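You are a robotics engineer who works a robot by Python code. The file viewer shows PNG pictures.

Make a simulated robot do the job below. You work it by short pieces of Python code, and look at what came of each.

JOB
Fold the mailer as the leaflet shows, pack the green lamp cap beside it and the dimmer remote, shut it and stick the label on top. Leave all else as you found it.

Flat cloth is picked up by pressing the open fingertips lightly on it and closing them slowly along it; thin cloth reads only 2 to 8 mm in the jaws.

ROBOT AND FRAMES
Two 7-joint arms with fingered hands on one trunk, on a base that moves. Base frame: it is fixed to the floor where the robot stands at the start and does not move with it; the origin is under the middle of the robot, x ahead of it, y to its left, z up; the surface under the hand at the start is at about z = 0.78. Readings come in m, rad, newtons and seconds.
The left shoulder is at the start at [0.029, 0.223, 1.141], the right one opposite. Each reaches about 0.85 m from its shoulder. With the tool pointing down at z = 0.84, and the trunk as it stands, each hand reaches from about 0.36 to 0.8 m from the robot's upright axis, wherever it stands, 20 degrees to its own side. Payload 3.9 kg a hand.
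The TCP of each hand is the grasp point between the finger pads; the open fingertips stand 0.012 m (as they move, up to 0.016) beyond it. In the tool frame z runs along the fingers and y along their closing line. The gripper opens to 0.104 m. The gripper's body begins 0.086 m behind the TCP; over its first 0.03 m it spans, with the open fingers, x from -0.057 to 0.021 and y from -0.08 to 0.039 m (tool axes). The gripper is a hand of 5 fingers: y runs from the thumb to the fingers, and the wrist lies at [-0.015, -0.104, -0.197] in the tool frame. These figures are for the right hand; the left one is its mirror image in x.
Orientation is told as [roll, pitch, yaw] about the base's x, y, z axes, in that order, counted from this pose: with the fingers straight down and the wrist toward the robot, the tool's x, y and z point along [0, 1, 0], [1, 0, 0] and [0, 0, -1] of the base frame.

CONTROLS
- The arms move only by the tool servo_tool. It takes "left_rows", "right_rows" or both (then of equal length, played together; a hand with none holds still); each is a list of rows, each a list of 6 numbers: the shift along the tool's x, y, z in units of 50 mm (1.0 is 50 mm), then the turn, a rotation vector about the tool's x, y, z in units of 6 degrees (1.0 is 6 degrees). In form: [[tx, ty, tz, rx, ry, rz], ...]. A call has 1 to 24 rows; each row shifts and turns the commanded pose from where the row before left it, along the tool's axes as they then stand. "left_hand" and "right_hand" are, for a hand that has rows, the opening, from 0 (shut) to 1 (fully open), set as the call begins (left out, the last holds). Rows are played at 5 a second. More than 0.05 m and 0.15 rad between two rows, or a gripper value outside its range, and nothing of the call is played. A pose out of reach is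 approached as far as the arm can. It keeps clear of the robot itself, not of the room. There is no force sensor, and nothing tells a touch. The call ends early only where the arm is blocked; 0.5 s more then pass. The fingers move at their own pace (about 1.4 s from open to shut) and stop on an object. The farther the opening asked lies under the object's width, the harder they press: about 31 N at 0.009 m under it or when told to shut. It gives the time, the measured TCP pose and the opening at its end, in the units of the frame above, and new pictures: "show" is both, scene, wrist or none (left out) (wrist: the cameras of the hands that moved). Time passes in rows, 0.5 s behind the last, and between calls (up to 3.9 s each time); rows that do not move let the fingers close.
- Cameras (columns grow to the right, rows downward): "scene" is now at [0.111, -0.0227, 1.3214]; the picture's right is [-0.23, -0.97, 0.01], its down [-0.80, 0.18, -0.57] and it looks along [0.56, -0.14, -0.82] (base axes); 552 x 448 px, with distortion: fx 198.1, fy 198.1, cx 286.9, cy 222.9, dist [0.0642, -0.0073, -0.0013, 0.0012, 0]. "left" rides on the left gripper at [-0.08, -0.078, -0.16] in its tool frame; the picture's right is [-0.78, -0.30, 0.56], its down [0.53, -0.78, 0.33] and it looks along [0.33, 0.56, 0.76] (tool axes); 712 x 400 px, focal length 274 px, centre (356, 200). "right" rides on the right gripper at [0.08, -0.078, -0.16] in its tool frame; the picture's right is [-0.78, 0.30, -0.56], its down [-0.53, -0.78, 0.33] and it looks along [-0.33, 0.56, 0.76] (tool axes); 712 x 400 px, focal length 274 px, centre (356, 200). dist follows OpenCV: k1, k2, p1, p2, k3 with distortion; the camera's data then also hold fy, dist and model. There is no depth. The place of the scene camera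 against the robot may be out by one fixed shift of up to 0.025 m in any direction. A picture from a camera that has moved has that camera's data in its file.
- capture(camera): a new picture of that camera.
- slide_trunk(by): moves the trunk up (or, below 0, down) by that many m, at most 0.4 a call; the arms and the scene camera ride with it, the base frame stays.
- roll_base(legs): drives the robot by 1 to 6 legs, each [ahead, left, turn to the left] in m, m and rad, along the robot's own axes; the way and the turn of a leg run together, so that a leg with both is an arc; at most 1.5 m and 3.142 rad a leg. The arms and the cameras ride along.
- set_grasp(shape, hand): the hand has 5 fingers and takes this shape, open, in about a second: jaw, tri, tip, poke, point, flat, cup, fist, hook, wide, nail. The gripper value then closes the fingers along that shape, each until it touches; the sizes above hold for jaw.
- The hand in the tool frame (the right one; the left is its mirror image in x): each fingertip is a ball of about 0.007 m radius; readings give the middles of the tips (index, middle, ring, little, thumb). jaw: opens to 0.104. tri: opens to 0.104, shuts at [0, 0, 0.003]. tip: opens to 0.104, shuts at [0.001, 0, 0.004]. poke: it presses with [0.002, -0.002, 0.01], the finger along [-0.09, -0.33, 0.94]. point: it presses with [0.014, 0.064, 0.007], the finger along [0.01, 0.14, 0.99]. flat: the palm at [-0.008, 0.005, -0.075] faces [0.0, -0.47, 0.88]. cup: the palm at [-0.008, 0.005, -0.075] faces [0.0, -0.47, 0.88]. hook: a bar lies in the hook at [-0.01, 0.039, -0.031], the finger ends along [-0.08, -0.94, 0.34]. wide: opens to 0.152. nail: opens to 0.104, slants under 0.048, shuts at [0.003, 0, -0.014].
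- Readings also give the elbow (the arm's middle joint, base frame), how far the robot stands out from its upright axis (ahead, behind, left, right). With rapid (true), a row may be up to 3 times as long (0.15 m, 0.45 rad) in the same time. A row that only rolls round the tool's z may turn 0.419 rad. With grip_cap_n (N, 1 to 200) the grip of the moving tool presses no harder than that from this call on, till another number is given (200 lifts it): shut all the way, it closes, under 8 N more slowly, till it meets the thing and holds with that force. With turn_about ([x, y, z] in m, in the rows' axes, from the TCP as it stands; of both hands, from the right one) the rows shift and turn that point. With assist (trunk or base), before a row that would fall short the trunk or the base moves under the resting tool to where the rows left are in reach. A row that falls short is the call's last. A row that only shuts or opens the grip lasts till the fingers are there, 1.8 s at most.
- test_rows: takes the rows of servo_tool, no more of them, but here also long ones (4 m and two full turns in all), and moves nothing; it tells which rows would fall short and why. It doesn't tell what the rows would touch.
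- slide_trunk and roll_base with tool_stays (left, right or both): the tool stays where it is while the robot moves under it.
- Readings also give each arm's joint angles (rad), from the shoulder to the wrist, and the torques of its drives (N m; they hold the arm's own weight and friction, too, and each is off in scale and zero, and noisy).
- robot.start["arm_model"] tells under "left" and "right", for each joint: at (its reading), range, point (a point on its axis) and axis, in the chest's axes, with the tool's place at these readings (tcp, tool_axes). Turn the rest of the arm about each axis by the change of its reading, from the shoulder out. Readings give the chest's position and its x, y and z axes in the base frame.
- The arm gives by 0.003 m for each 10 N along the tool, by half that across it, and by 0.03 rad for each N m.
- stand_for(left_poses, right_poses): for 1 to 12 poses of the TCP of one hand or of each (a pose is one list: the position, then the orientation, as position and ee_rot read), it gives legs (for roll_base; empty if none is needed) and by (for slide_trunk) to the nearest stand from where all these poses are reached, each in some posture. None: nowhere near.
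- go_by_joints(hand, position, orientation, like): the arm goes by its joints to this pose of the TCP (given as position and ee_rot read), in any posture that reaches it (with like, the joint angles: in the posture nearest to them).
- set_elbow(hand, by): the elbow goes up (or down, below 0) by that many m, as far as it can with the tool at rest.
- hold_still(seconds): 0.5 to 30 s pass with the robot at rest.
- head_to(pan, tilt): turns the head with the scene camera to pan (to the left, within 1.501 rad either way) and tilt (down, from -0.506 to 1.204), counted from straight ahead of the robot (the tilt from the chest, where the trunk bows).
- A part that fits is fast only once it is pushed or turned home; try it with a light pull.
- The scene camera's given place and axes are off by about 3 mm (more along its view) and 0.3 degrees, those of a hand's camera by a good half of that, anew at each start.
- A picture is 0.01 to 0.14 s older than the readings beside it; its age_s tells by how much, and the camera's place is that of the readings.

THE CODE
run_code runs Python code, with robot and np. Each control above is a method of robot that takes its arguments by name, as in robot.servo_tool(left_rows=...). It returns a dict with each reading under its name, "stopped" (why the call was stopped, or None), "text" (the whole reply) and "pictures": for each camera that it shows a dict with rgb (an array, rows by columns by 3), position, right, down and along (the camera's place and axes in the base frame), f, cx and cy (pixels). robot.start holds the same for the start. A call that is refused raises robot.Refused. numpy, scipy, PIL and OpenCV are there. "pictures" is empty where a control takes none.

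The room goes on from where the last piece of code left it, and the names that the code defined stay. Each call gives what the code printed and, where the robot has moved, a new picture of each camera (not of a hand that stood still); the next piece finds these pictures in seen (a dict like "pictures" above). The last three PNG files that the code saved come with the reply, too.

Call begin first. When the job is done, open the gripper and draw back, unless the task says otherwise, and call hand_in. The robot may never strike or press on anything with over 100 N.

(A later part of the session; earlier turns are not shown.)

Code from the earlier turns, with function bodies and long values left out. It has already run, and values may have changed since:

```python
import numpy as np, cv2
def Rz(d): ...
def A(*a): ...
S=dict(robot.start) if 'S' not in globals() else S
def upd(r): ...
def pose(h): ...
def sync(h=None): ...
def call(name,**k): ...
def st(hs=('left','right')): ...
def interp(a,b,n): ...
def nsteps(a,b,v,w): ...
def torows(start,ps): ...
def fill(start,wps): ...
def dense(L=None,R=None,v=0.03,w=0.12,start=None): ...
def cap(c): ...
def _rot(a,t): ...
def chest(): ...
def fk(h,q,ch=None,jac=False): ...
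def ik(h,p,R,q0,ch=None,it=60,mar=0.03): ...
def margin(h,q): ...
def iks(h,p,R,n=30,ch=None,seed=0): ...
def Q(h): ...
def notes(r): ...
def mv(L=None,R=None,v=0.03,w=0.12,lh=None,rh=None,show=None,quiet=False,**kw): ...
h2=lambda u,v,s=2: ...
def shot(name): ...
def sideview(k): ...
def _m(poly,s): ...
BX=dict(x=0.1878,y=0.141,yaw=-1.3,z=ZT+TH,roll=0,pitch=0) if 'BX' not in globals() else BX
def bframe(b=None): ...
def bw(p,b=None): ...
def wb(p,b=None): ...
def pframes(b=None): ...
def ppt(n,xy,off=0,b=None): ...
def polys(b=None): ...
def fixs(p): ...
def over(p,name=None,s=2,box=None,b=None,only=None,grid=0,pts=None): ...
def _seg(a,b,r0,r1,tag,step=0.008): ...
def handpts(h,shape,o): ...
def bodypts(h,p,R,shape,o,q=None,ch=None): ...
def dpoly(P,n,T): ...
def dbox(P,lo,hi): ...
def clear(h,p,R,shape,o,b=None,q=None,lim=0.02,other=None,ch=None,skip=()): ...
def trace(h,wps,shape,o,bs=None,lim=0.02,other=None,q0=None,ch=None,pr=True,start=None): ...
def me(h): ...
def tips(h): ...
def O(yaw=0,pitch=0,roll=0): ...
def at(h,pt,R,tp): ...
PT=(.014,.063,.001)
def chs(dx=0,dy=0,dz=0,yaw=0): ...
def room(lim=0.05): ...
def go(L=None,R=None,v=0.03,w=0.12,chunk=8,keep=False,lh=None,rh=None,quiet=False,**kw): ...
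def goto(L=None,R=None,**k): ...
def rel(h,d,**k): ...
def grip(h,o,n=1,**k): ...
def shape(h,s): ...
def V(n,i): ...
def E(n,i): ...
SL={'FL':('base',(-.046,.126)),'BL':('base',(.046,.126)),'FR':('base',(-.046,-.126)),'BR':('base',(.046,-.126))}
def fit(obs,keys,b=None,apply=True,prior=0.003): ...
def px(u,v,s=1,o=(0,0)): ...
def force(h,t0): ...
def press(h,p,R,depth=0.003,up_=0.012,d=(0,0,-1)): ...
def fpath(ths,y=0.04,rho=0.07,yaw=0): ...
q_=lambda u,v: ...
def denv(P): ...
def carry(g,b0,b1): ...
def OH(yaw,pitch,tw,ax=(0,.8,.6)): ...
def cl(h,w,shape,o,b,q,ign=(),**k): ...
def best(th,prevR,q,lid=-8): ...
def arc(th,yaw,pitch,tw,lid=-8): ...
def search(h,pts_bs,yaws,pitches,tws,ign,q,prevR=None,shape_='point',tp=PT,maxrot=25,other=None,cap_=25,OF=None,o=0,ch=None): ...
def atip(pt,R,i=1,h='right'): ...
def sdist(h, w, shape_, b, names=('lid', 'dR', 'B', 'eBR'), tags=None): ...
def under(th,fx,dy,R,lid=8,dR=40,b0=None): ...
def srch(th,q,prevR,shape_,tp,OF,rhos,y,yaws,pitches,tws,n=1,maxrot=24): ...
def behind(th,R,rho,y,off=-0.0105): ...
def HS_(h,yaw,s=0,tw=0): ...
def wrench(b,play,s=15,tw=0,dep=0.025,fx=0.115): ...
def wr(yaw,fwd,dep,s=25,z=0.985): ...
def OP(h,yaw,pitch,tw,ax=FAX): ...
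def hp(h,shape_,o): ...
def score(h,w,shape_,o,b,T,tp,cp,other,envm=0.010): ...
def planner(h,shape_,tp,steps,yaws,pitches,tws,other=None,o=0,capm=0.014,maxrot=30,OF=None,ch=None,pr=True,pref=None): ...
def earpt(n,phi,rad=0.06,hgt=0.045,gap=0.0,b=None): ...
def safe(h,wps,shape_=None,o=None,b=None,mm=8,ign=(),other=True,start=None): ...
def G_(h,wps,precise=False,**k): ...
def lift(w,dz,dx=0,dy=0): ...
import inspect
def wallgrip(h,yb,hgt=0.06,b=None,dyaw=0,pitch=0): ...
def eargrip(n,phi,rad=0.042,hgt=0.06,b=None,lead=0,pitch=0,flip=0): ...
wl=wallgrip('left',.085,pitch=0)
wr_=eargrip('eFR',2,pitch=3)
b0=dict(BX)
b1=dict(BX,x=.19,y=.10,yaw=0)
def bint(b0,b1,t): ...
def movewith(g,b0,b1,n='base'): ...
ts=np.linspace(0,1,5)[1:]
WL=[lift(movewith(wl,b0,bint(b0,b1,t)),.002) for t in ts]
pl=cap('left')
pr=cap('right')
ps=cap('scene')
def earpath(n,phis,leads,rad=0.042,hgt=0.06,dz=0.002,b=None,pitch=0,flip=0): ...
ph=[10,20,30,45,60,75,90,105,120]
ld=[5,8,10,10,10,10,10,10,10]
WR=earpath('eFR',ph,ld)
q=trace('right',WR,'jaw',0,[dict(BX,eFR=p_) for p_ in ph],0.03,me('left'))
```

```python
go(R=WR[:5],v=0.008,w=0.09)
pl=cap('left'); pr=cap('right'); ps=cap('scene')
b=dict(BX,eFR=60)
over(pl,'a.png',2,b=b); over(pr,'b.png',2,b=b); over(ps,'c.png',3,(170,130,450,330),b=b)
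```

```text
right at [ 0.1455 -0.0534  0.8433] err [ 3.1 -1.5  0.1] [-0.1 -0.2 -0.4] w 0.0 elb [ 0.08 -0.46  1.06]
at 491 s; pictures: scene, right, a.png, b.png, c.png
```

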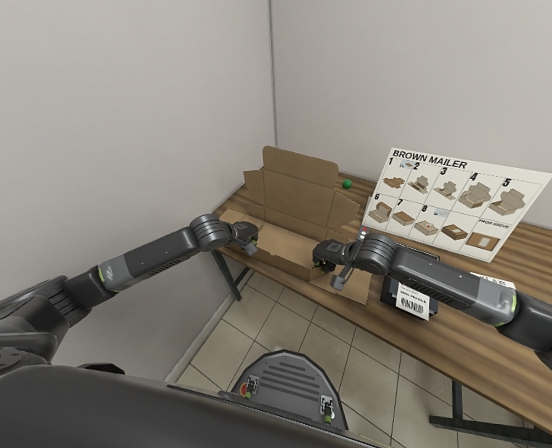

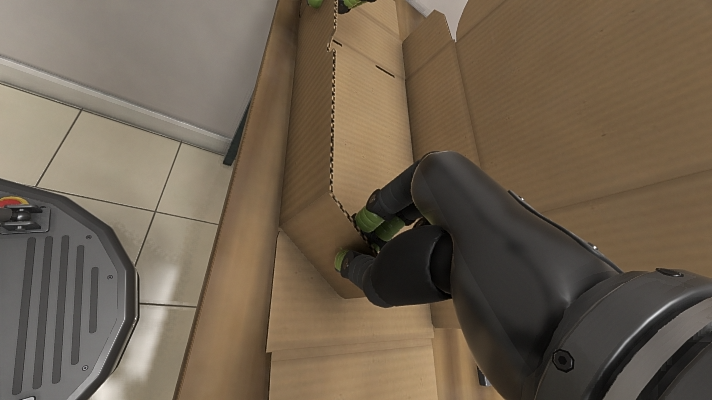

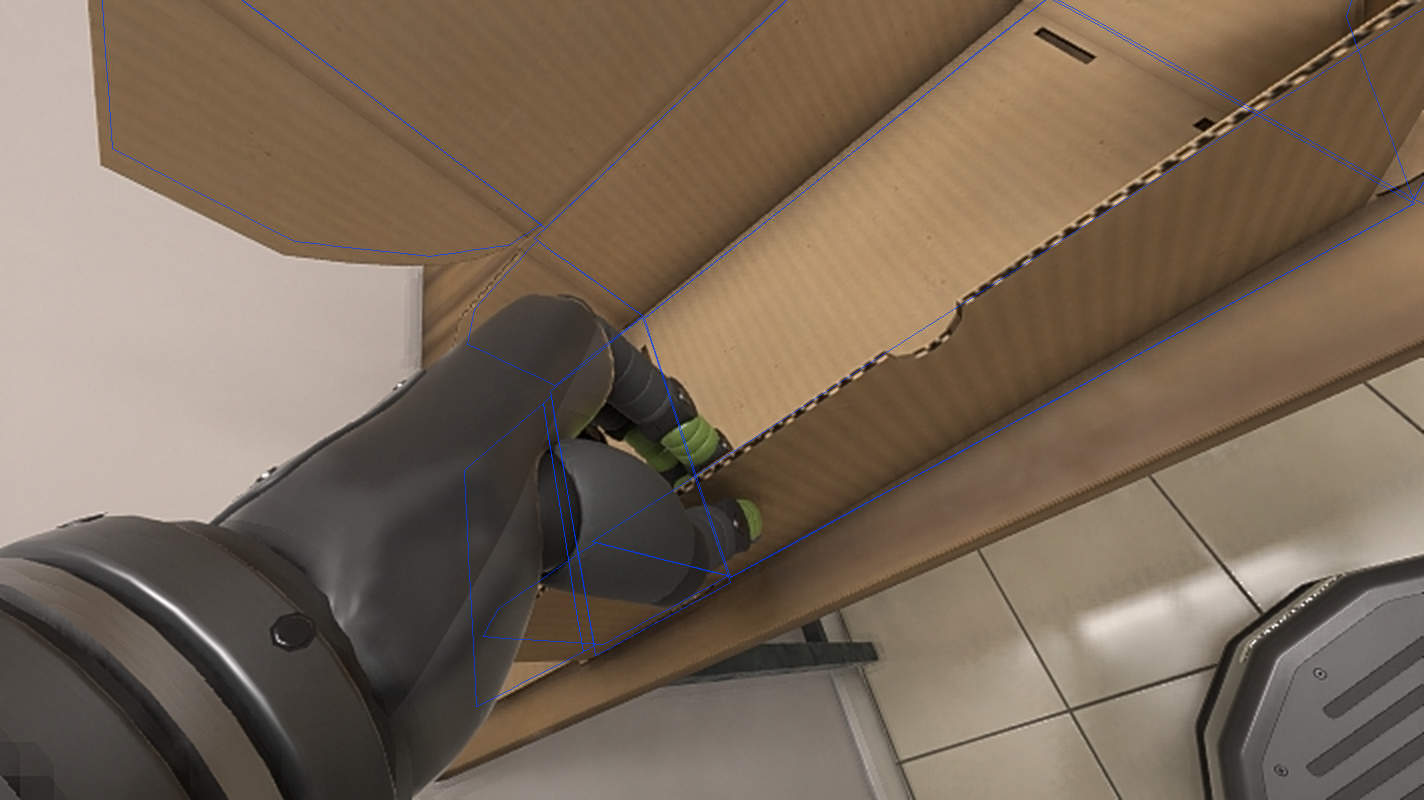

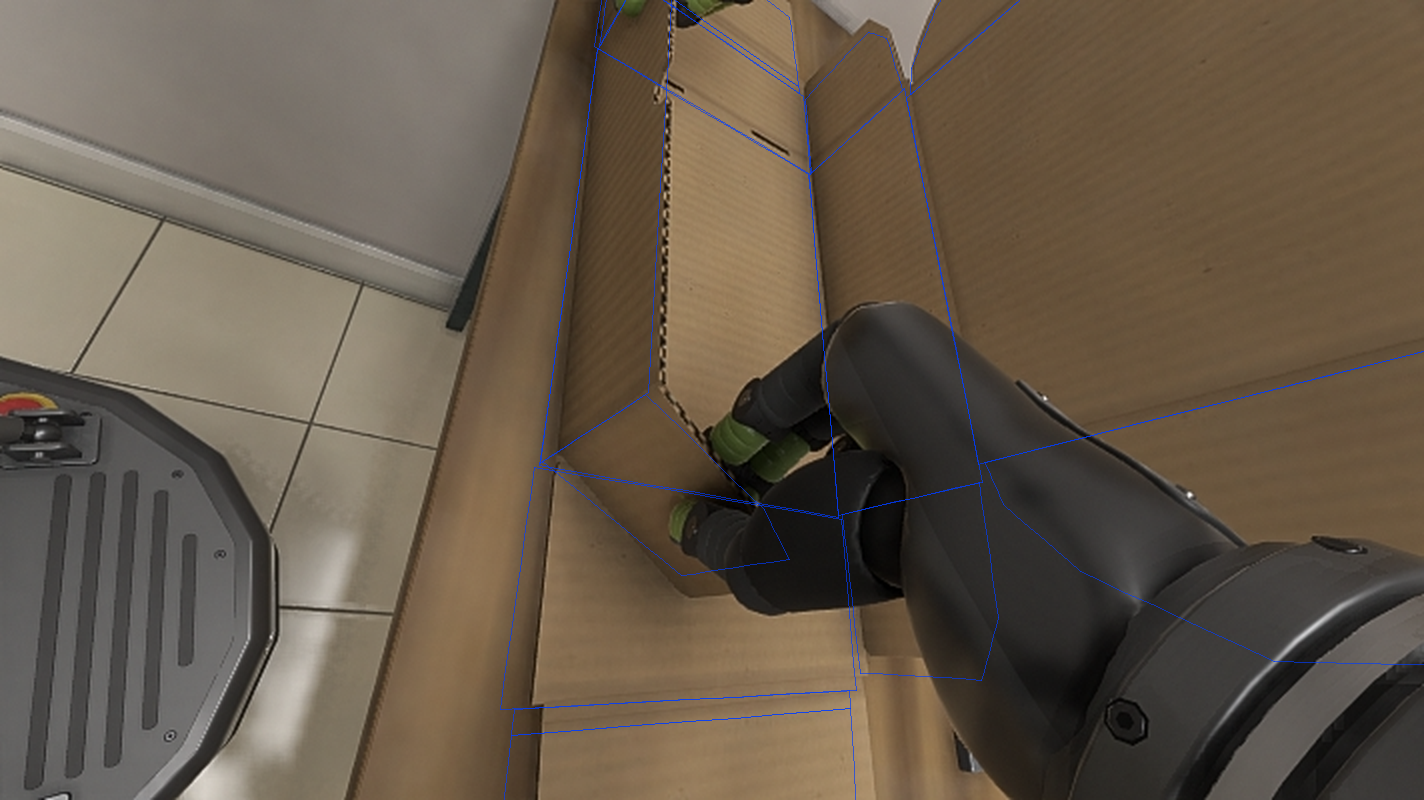

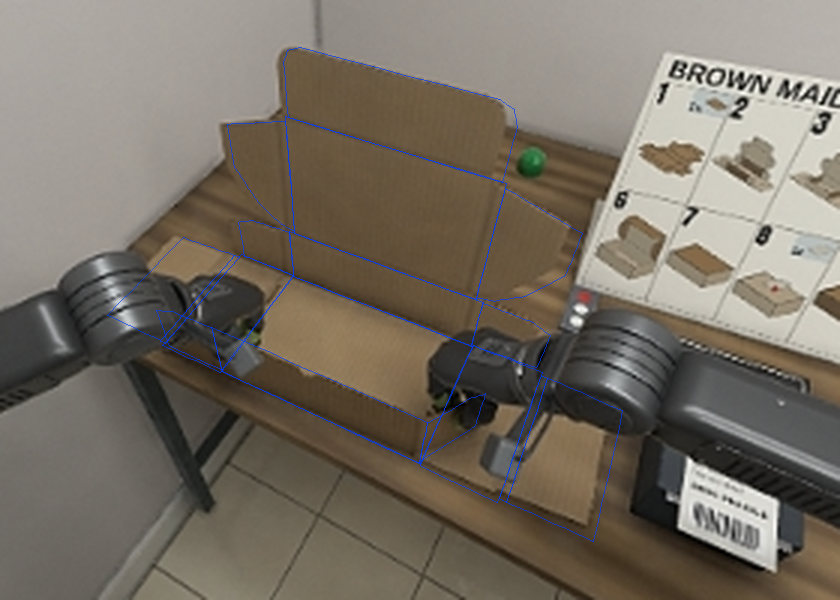

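```python
obs=[(pr,V('F',1),px(663,388,2)),(pr,V('F',0),px(560,457,2)),(pr,V('eFR',1),px(690,597,2)),(pr,SL['BL'],px(770,142,2)),(pr,V('oR',1),px(533,703,2)),(pr,V('eBR',1),px(866,655,2)),(pl,SL['BR'],px(1066,47,2)),(pl,V('dL',4),px(101,165,2)),(pr,V('eBL',2),px(869,20,2))]
BX['eFR']=55
fit(obs,['x','y','yaw','z','F','eFR'])
BX['z']=0.783
ph=[70,85,100,115]; WR=earpath('eFR',ph,[15]*4)
q=trace('right',WR,'jaw',0,[dict(BX,eFR=p_) for p_ in ph],0.03,me('left'))
```

```text
fit {'x': 0.1942, 'y': 0.1051, 'yaw': 1.8, 'z': 0.7838, 'F': 90.1, 'eFR': 48.5} res px [0.3 1.5 2.1 2.3 1.1 3.3 2.  0.5 1.5]
0 [ 0.152 -0.042  0.845] e 0.000 m 0.62 [ 1.   0.7 -1.4  1.8  1.2 -0.8 -0.2] {'F:fing': 25, 'eFR:fing': -3, 'eFR:thumb': -1}
1 [ 0.154 -0.031  0.845] e 0.000 m 0.79 [ 1.1  0.6 -1.5  1.7  1.5 -0.9 -0.6] {'F:fing': 21, 'eFR:fing': -3, 'eFR:thumb': -1}
2 [ 0.153 -0.02   0.845] e 0.000 m 0.90 [ 1.1  0.5 -1.4  1.5  1.7 -1.  -0.9] {'F:fing': 14, 'eFR:fing': -3, 'eFR:thumb': -1}
3 [ 0.15  -0.009  0.845] e 0.000 m 0.80 [ 1.1  0.4 -1.4  1.4  1.8 -1.2 -1.2] {'F:fing': 7, 'eFR:fing': -3, 'eFR:thumb': -1, 'dR:wrist': 15, 'dR:fore': 30}
at 491 s; pictures: none, as the robot has not moved
```

```python
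ph=[60,72,85,100,115]; WR=earpath('eFR',ph,[20]*5,dz=0.0)
q=trace('right',WR,'jaw',0,[dict(BX,eFR=p_) for p_ in ph],0.02,me('left'))
go(R=WR,v=0.008,w=0.09)
pl=cap('left'); pr=cap('right'); ps=cap('scene')
b=dict(BX,eFR=115)
over(pl,'a.png',2,b=b); over(pr,'b.png',2,b=b); over(ps,'c.png',3,(170,130,450,330),b=b)
```

```text
0 [ 0.149 -0.048  0.843] e 0.000 m 0.62 [ 1.   0.7 -1.4  1.8  1.1 -0.8 -0. ] {'eFR:fing': -3, 'eFR:thumb': -1}
1 [ 0.152 -0.04   0.843] e 0.000 m 0.72 [ 1.1  0.6 -1.5  1.7  1.3 -0.8 -0.4] {'eFR:fing': -3, 'eFR:thumb': -1}
2 [ 0.154 -0.031  0.843] e 0.000 m 0.84 [ 1.1  0.6 -1.5  1.6  1.6 -0.9 -0.7] {'F:fing': 18, 'eFR:fing': -3, 'eFR:thumb': -1}
3 [ 0.153 -0.02   0.843] e 0.000 m 0.88 [ 1.1  0.5 -1.4  1.5  1.7 -1.1 -1.1] {'F:fing': 12, 'eFR:fing': -3, 'eFR:thumb': -1}
4 [ 0.15  -0.009  0.843] e 0.000 m 0.77 [ 1.1  0.4 -1.4  1.3  1.8 -1.2 -1.3] {'F:fing': 5, 'eFR:fing': -3, 'eFR:thumb': -1, 'dR:wrist': 7}
right at [ 0.15   -0.0078  0.8421] err [-0.1  1.7 -0.8] [0.2 0.3 0.1] w 0.0 elb [ 0.12 -0.34  1.08]
at 495 s; pictures: scene, right, a.png, b.png, c.png
```

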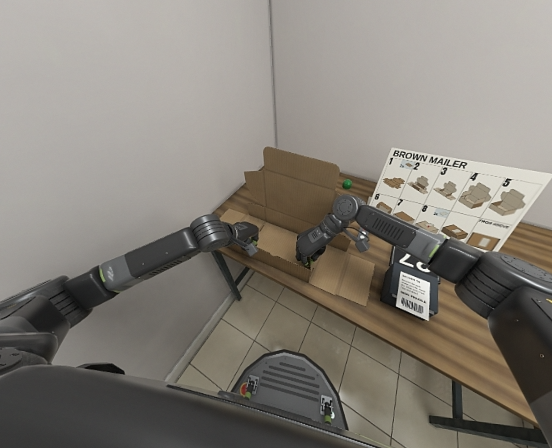

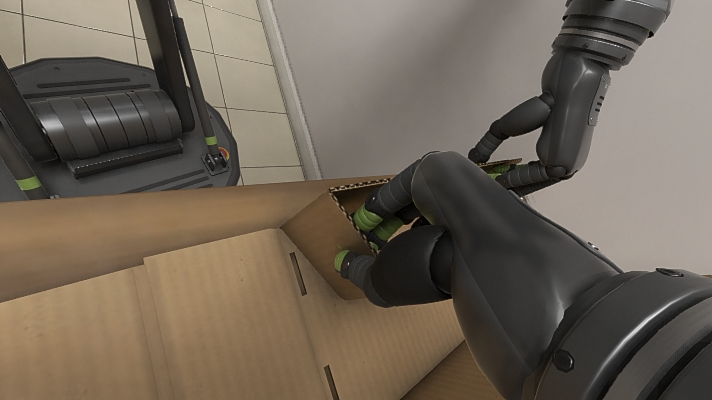

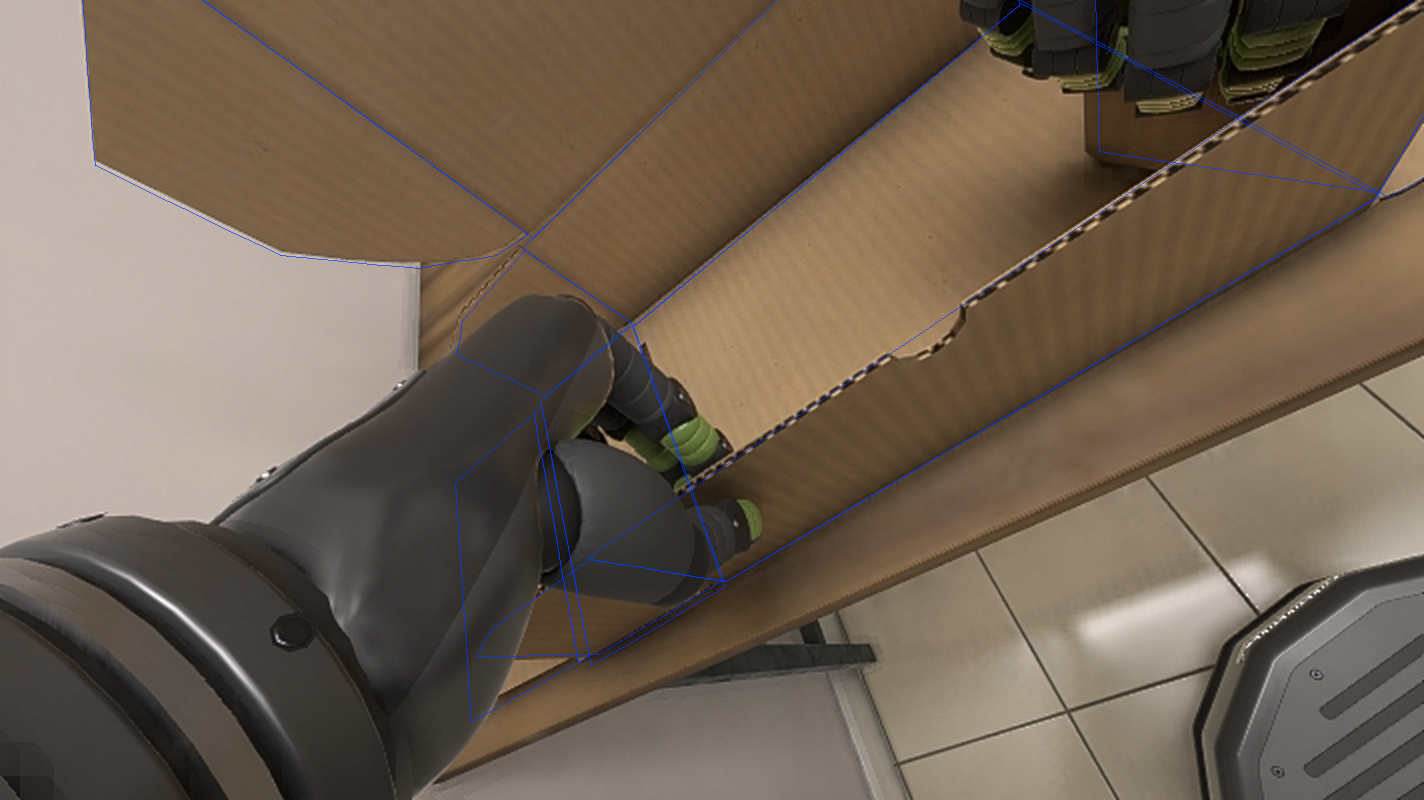

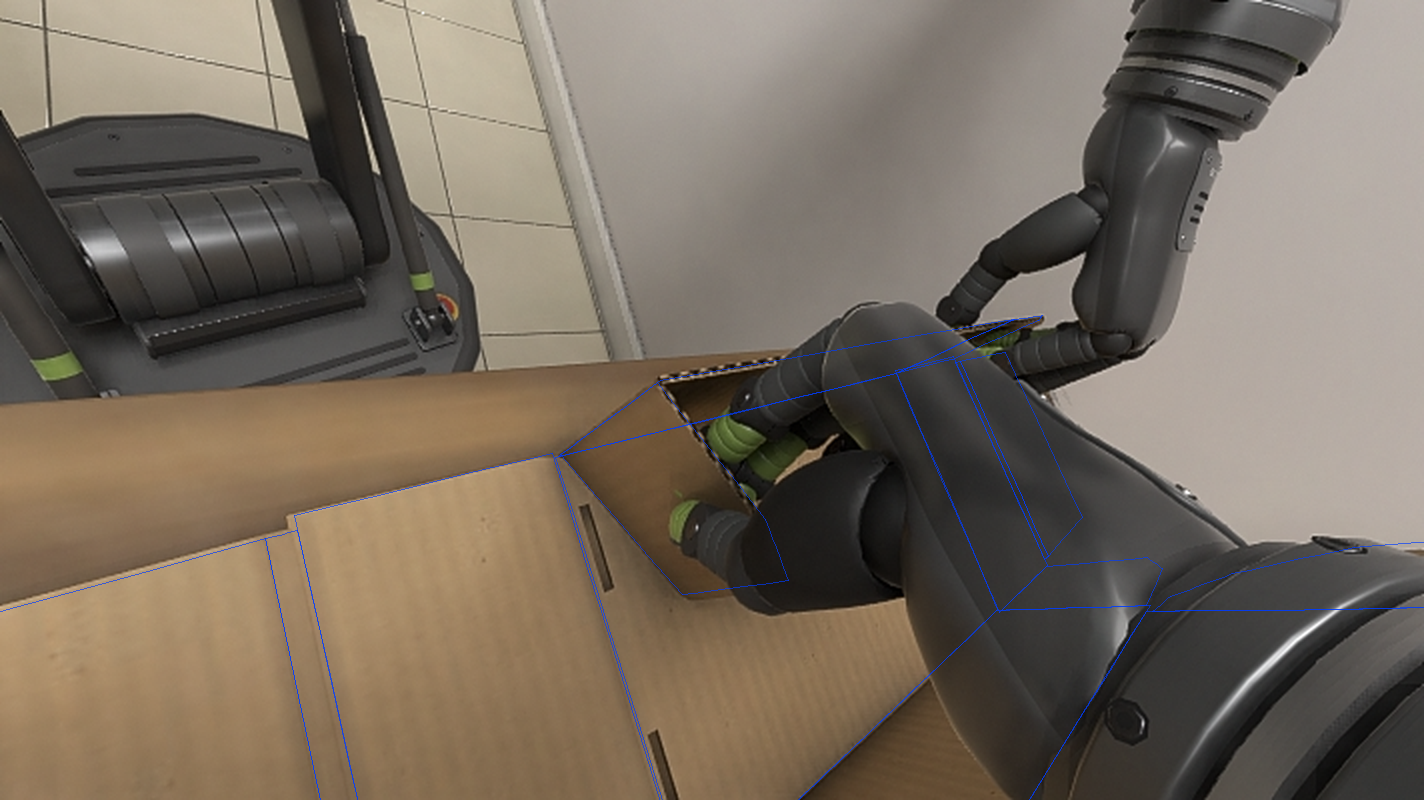

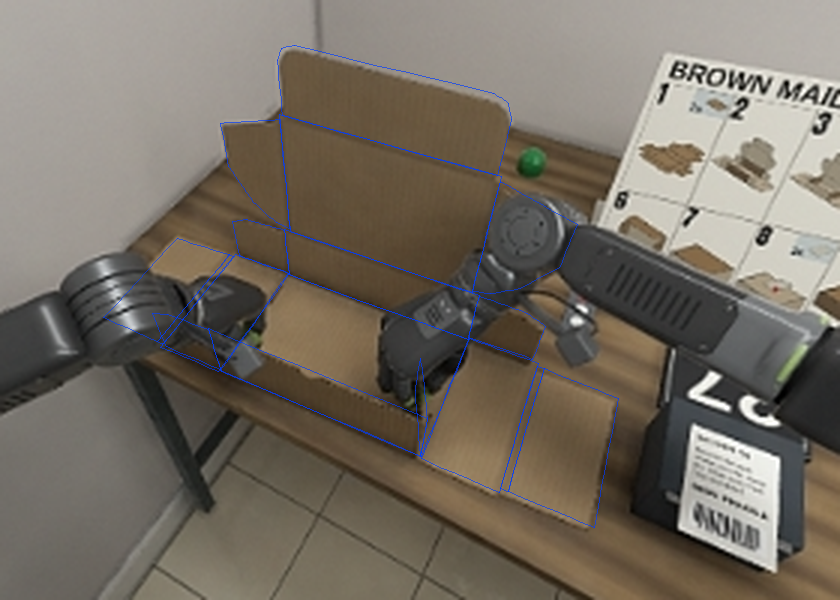

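```python
go(R=earpath('eFR',[104,92],[15,5],dz=0),v=0.008,w=0.09)
grip('right',0.4,4)
pl=cap('left'); pr=cap('right')
b=dict(BX,eFR=90)
over(pl,'a.png',3,(400,0,712,200),b=b); over(pr,'b.png',2,b=b)
```

```text
right at [ 0.1545 -0.0267  0.8432] err [ 0.3 -0.9  0.3] [-0.2 -0.1  0.3] w 0.0 elb [ 0.1  -0.42  1.09]
at 500 s; pictures: scene, right, a.png, b.png
```

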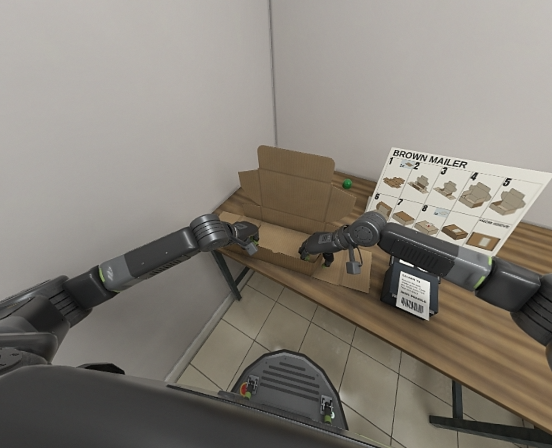

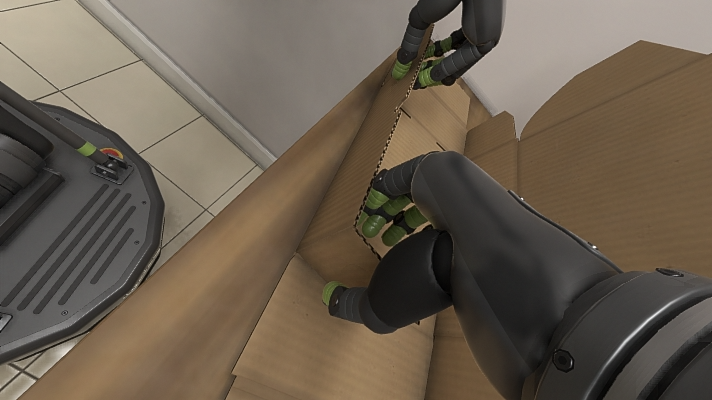

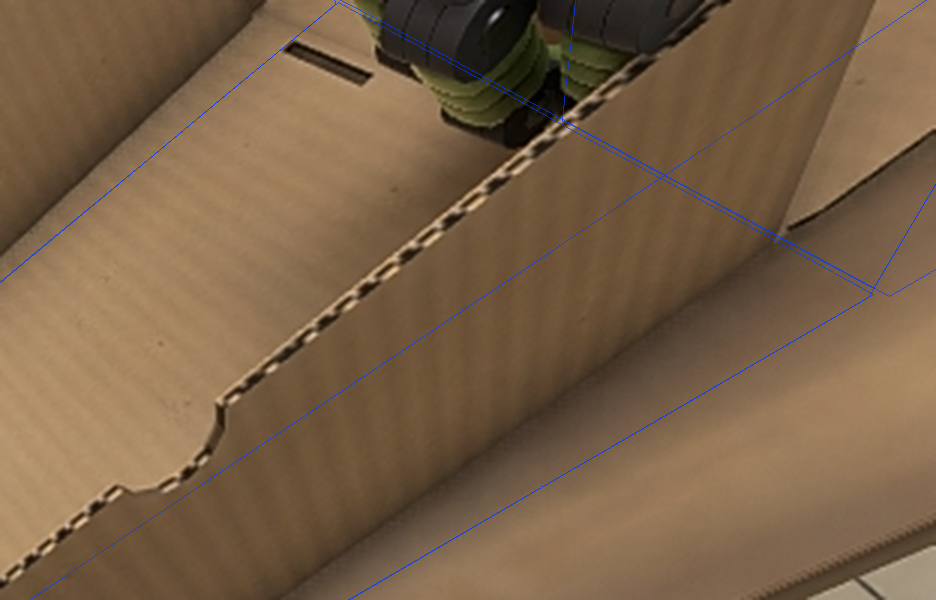

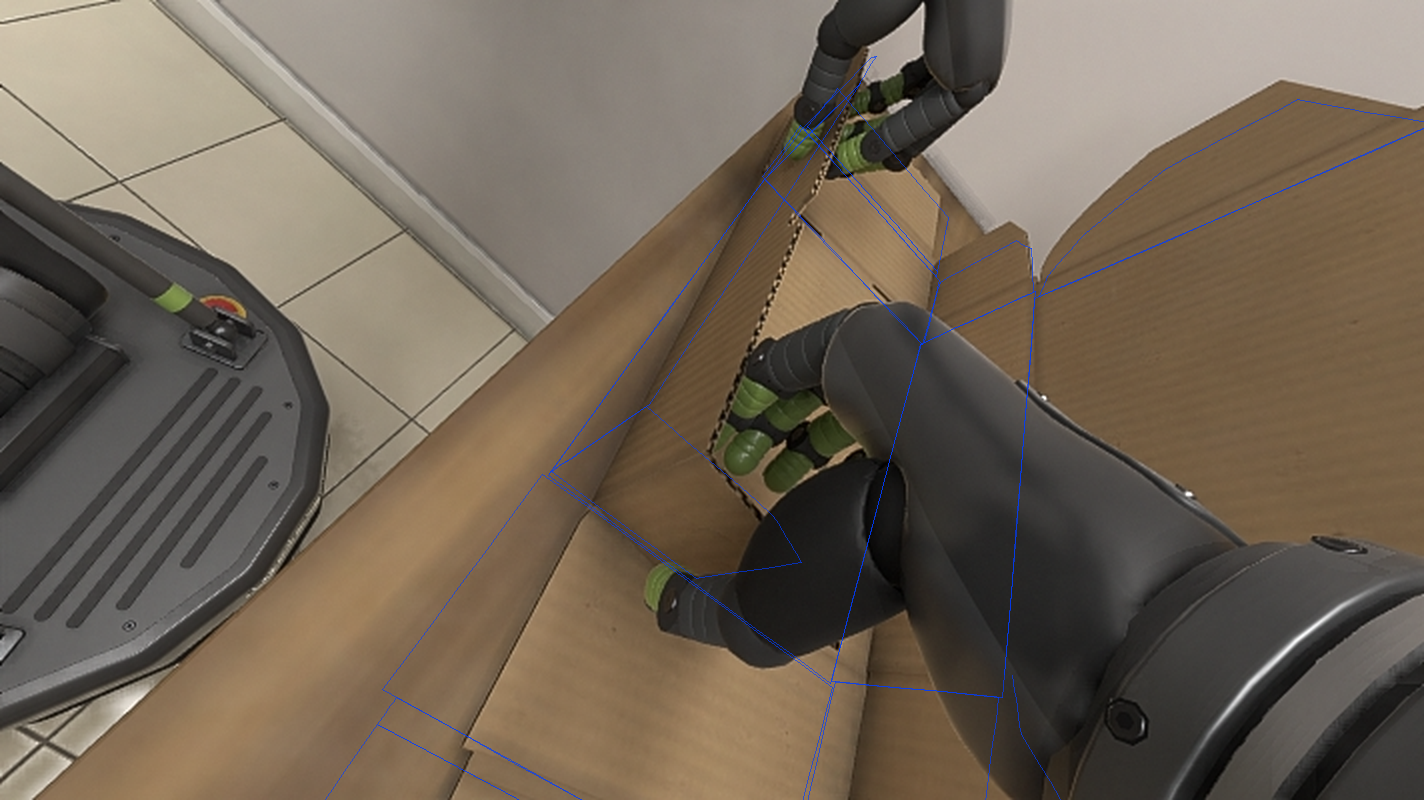

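```python
p,R=pose('left'); go(L=[(p+A(0,0,-.002),Rz(-12)@R)],w=0.05)
rel('right',(0,0,.06),v=0.015)
pl=cap('left'); pr=cap('right')
b=dict(BX,eFR=90)
over(pl,'a.png',2,b=b); over(pr,'b.png',2,b=b)
```

```text
left at [0.1068 0.1869 0.8431] err [-1.1 -0.3 -0.1] [ 0.1 -0.   0.4] w 0.0 elb [-0.26  0.37  1.04] {'left:wallL': 45}
right at [ 0.1539 -0.0266  0.9017] err [-0.4  0.  -1.4] [0. 0. 0.] w 0.0404 elb [ 0.11 -0.42  1.11] {'left:wallL': 45}
at 504 s; pictures: scene, right, left, a.png, b.png
```

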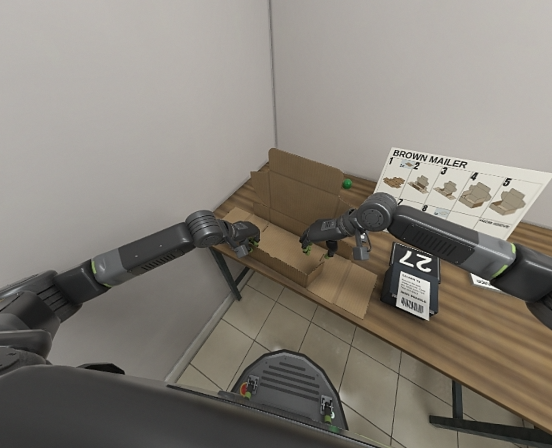

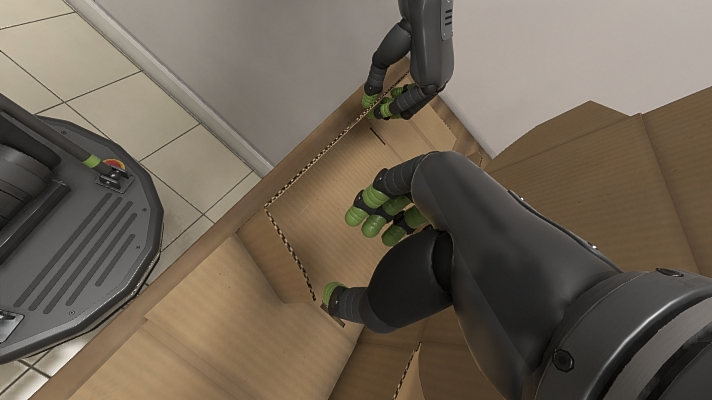

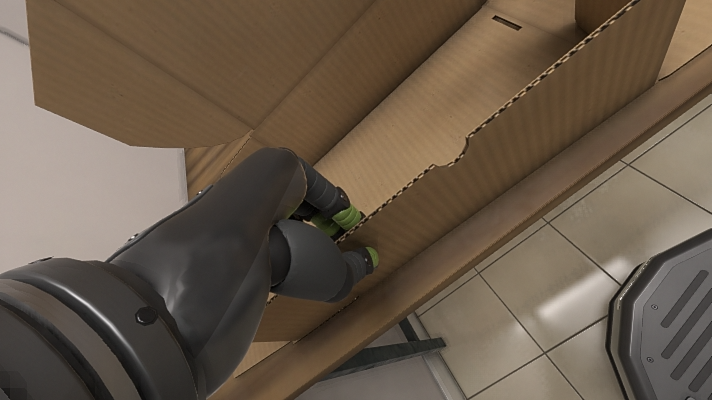

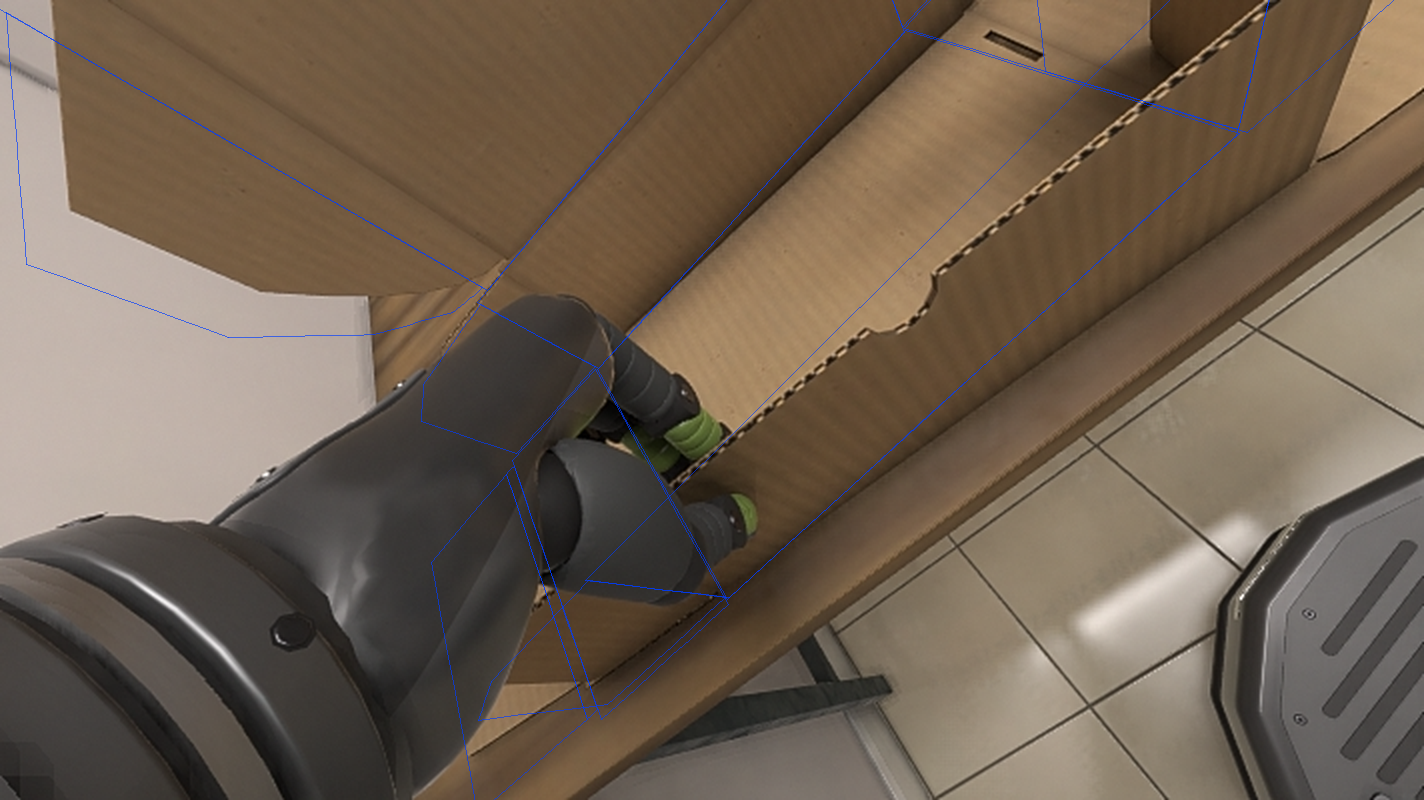

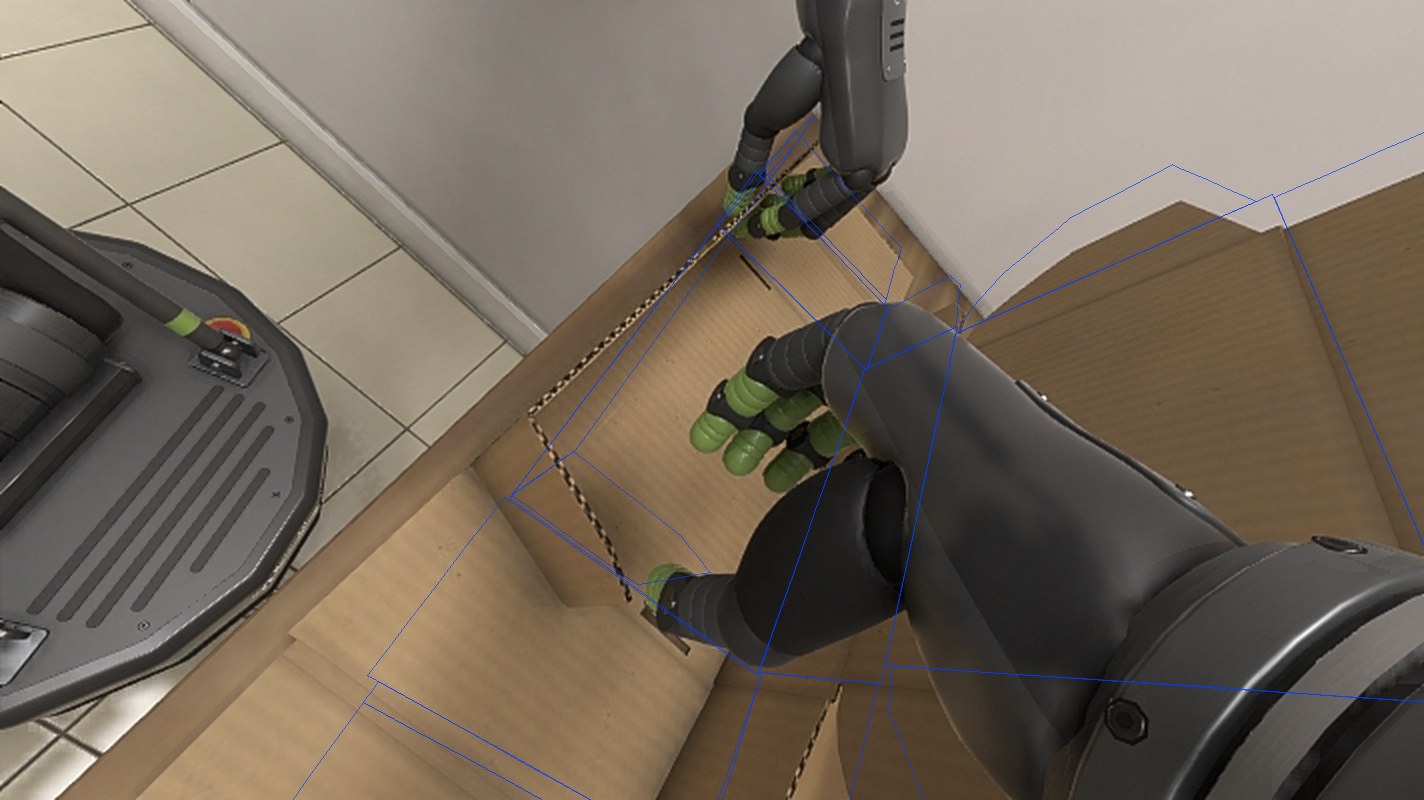

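```python
obs=[(pr,V('F',1),px(531,413,2)),(pr,V('F',0),px(470,466,2)),(pr,V('eFR',1),px(567,606,2)),(pr,V('eFR',2),px(629,600,2)),(pr,SL['FL'],px(755,272,2)),(pr,SL['BR'],px(665,631,2)),(pr,V('oR',1),px(289,635,2)),(pl,SL['BR'],px(1014,46,2)),(pl,V('dL',4),px(70,209,2)),(pr,V('dL',4),px(1180,201,2)),(pl,V('eFR',1),px(1151,45,2))]
BX.update(eFR=78,yaw=-6)
fit(obs,['x','y','yaw','F','eFR','B']);
```

```text
fit {'x': 0.1851, 'y': 0.095, 'yaw': -4.5, 'F': 91.8, 'eFR': 76.3, 'B': 88.7} res px [1.3 0.7 1.7 0.9 0.6 1.  2.3 1.5 1.7 2.2 2.2]
at 504 s; pictures: none, as the robot has not moved
```

```python
grip('left',0.35,4); rel('left',(0,0,.06),v=0.015)
def holdpose(h,xb,yb,yaw,b=None,pitch=-1):
    b=BX if b is None else b
    return (bw((xb,yb,0),b)*[1,1,0]+A(0,0,.783+.0115),O(b['yaw']+yaw,pitch))
for o in (.6,.9):
  for yaw in (15,0,-15,-30):
    for xb in (0,.01):
        w_=holdpose('left',xb,.03,yaw); q,e=ik('left',*w_,Q('left')); c=clear('left',*w_,'jaw',o,None,q,0.07)
        print(o,yaw,xb,round(margin('left',q),2),{k:v for k,v in c.items() if not k.startswith(('base','table','o','e')) and (v<30 or 'wallL' in k)})
pl=cap('left'); pr=cap('right'); over(pl,'a.png',2); over(pr,'b.png',2)
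```

```text
left at [0.1079 0.1882 0.9029] err [ 1.2  2.3 -0.2] [0. 0. 0.] w 0.0358 elb [-0.24  0.38  1.06] {'left:wallL': 34}
0.6 15 0 0.76 {'F:wrist': 27}
0.6 15 0.01 0.76 {'B:fing': 22}
0.6 0 0 0.83 {'F:wrist': 28}
0.6 0 0.01 0.87 {'B:fing': 23}
0.6 -15 0 0.88 {'B:fing': 23}
0.6 -15 0.01 0.92 {'B:fing': 13, 'B:palm': 29, 'lid:fing': 29, 'lid:palm': 29}
0.6 -30 0 0.96 {'B:fing': 16}
0.6 -30 0.01 0.97 {'B:fing': 6, 'B:palm': 21, 'lid:fing': 22, 'lid:palm': 21}
0.9 15 0 0.76 {'F:wrist': 27, 'F:thumb': 26, 'B:fing': 25}
0.9 15 0.01 0.76 {'B:fing': 15}
0.9 0 0 0.83 {'F:wrist': 28, 'F:thumb': 24, 'B:fing': 26}
0.9 0 0.01 0.87 {'B:fing': 16}
0.9 -15 0 0.88 {'F:thumb': 26, 'B:fing': 16}
0.9 -15 0.01 0.92 {'B:fing': 6, 'B:palm': 29, 'lid:fing': 26, 'lid:palm': 29}
0.9 -30 0 0.96 {'B:fing': 10, 'lid:fing': 29}
0.9 -30 0.01 0.97 {'B:fing': 0, 'B:palm': 21, 'lid:fing': 20, 'lid:palm': 21}
at 507 s; pictures: scene, left, a.png, b.png
```

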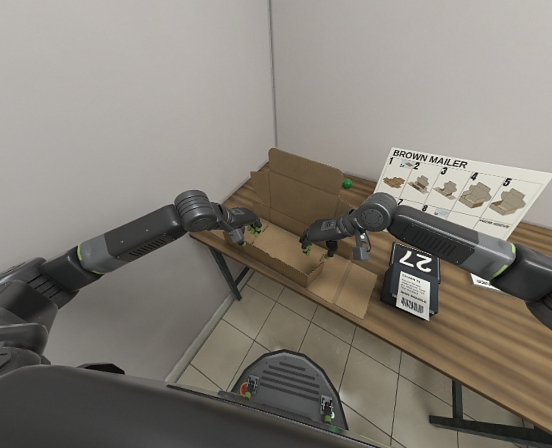

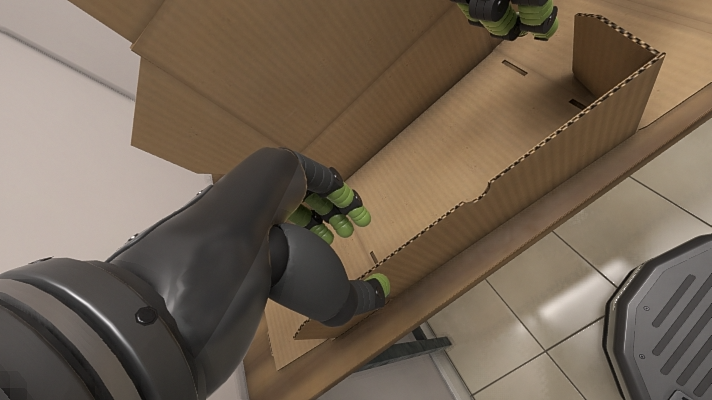

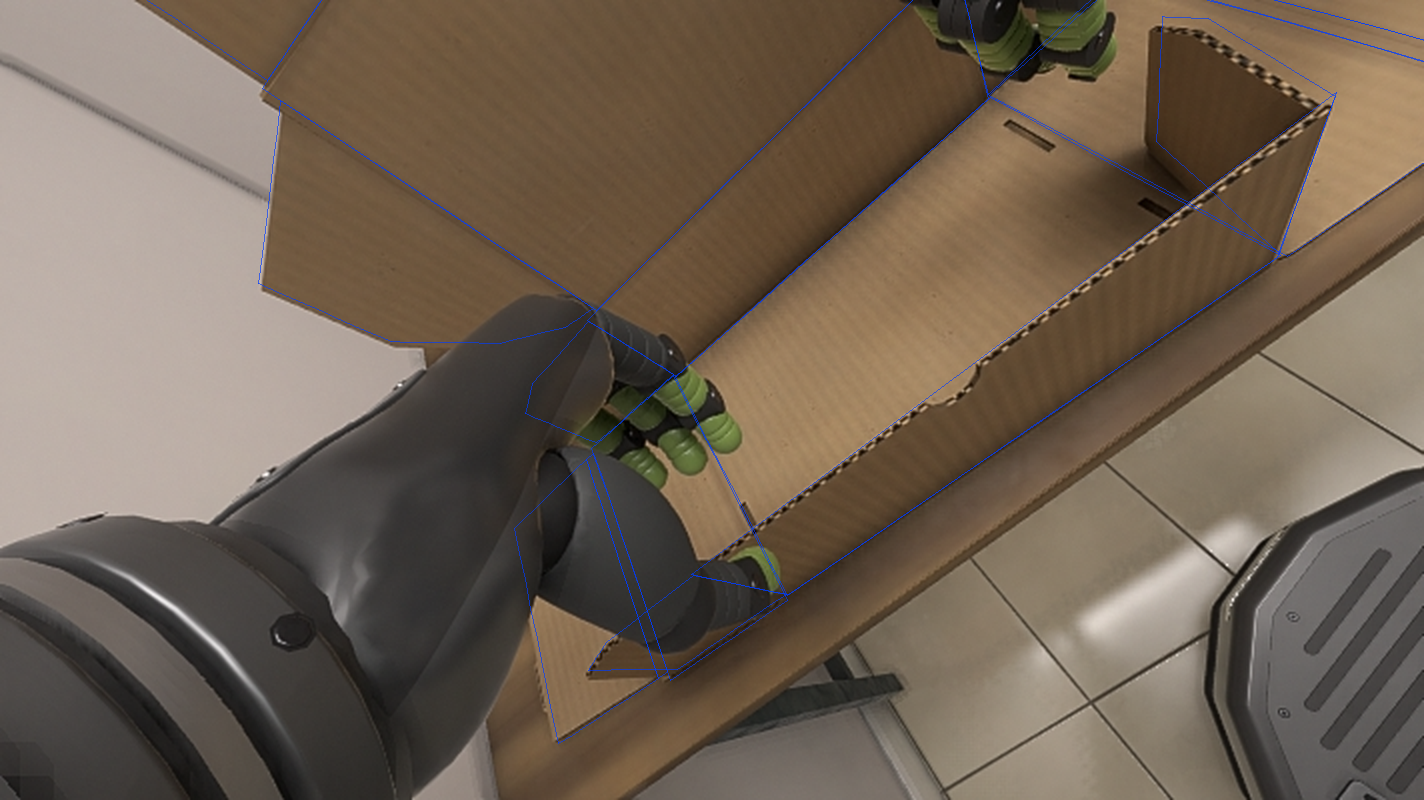

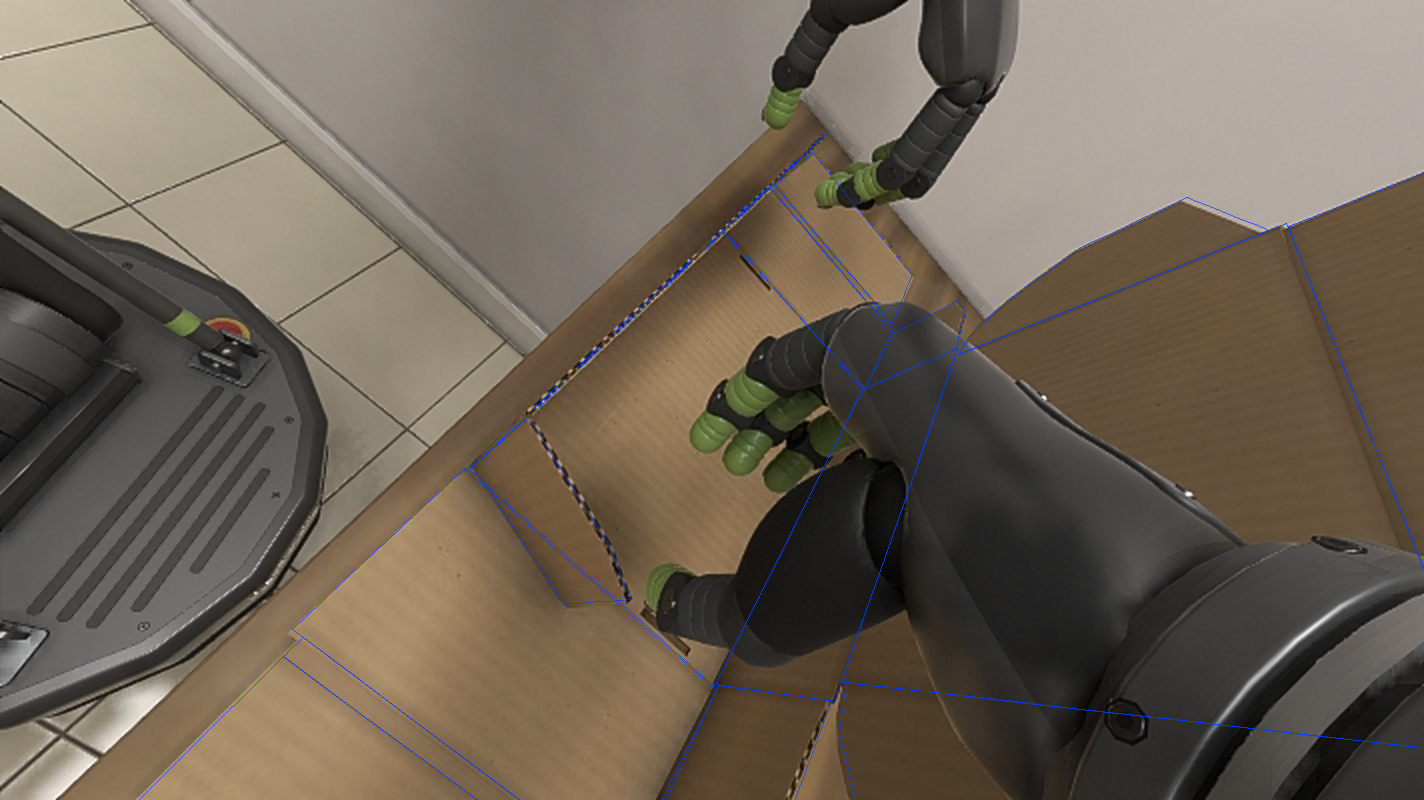

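```python
hw=holdpose('left',0,.04,0)
p,R=pose('right'); wr0=(A(.16,-.15,.98),O(80,10))
safe('right',[(p+A(0,-.02,.03),R),wr0]); go(R=[(p+A(0,-.02,.03),R),wr0]); shape('right','point'); grip('right',0,2)
safe('left',[lift(hw,.115),lift(hw,.02)],'jaw',.8)
go(L=[lift(hw,.115)],lh=0.8); press('left',*hw,depth=0.006)
oth=me('left')
stepsF=[earpt('eFR',p_,0.062,0.05,g_) for p_,g_ in ((76,.012),(76,0),(90,0),(103,0),(115,0),(127,0))]
WF=planner('right','point',PT,stepsF,range(45,136,15),(-15,0,15,30),(-60,-30,0,30,60),oth)
```

```text
right at [ 0.1581 -0.1503  0.9811] err [-1.9 -0.3  1.1] [-0.3 -0.1 -0. ] w 0.0404 elb [ 0.03 -0.57  1.16] {'left:wallL': 36}
left at [0.1902 0.1383 0.9095] err [2.  3.4 0. ] [ 0.4  0.2 -0.3] w 0.0835 elb [-0.15  0.32  1.03] 
left at [0.1868 0.1338 0.8026] err [-1.4 -1.1 -3.9] [-0.2  0.   0.3] w 0.0835 elb [-0.18  0.31  0.99] 
left at [0.1896 0.1337 0.795 ] err [ 1.4 -1.2  6.5] [ 0.1 -1.4 -0.3] w 0.0826 elb [-0.18  0.3   0.99] 
left pressing at [0.1896 0.1337 0.795 ] tips z [0.7913 0.7931 0.7953 0.8106 0.7919] F [-0.1  0.3  9.2]
0 (60, 30, -60) [ 0.175 -0.124  0.831] (14, 'block:wrist', 0.58)
1 (60, 30, -60) [ 0.179 -0.112  0.831] (18, 'block:wrist', 0.59)
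2 (60, 30, -60) [ 0.184 -0.098  0.831] (20, 'eFR:fing', 0.61)
3 (60, 30, -60) [ 0.186 -0.084  0.831] (19, 'eFR:fing', 0.63)
4 (60, 30, -60) [ 0.184 -0.071  0.831] (17, 'eFR:fing', 0.63)
5 (60, 30, -60) [ 0.18  -0.058  0.831] (15, 'eFR:fing', 0.63)
at 518 s; pictures: scene, right, left
```

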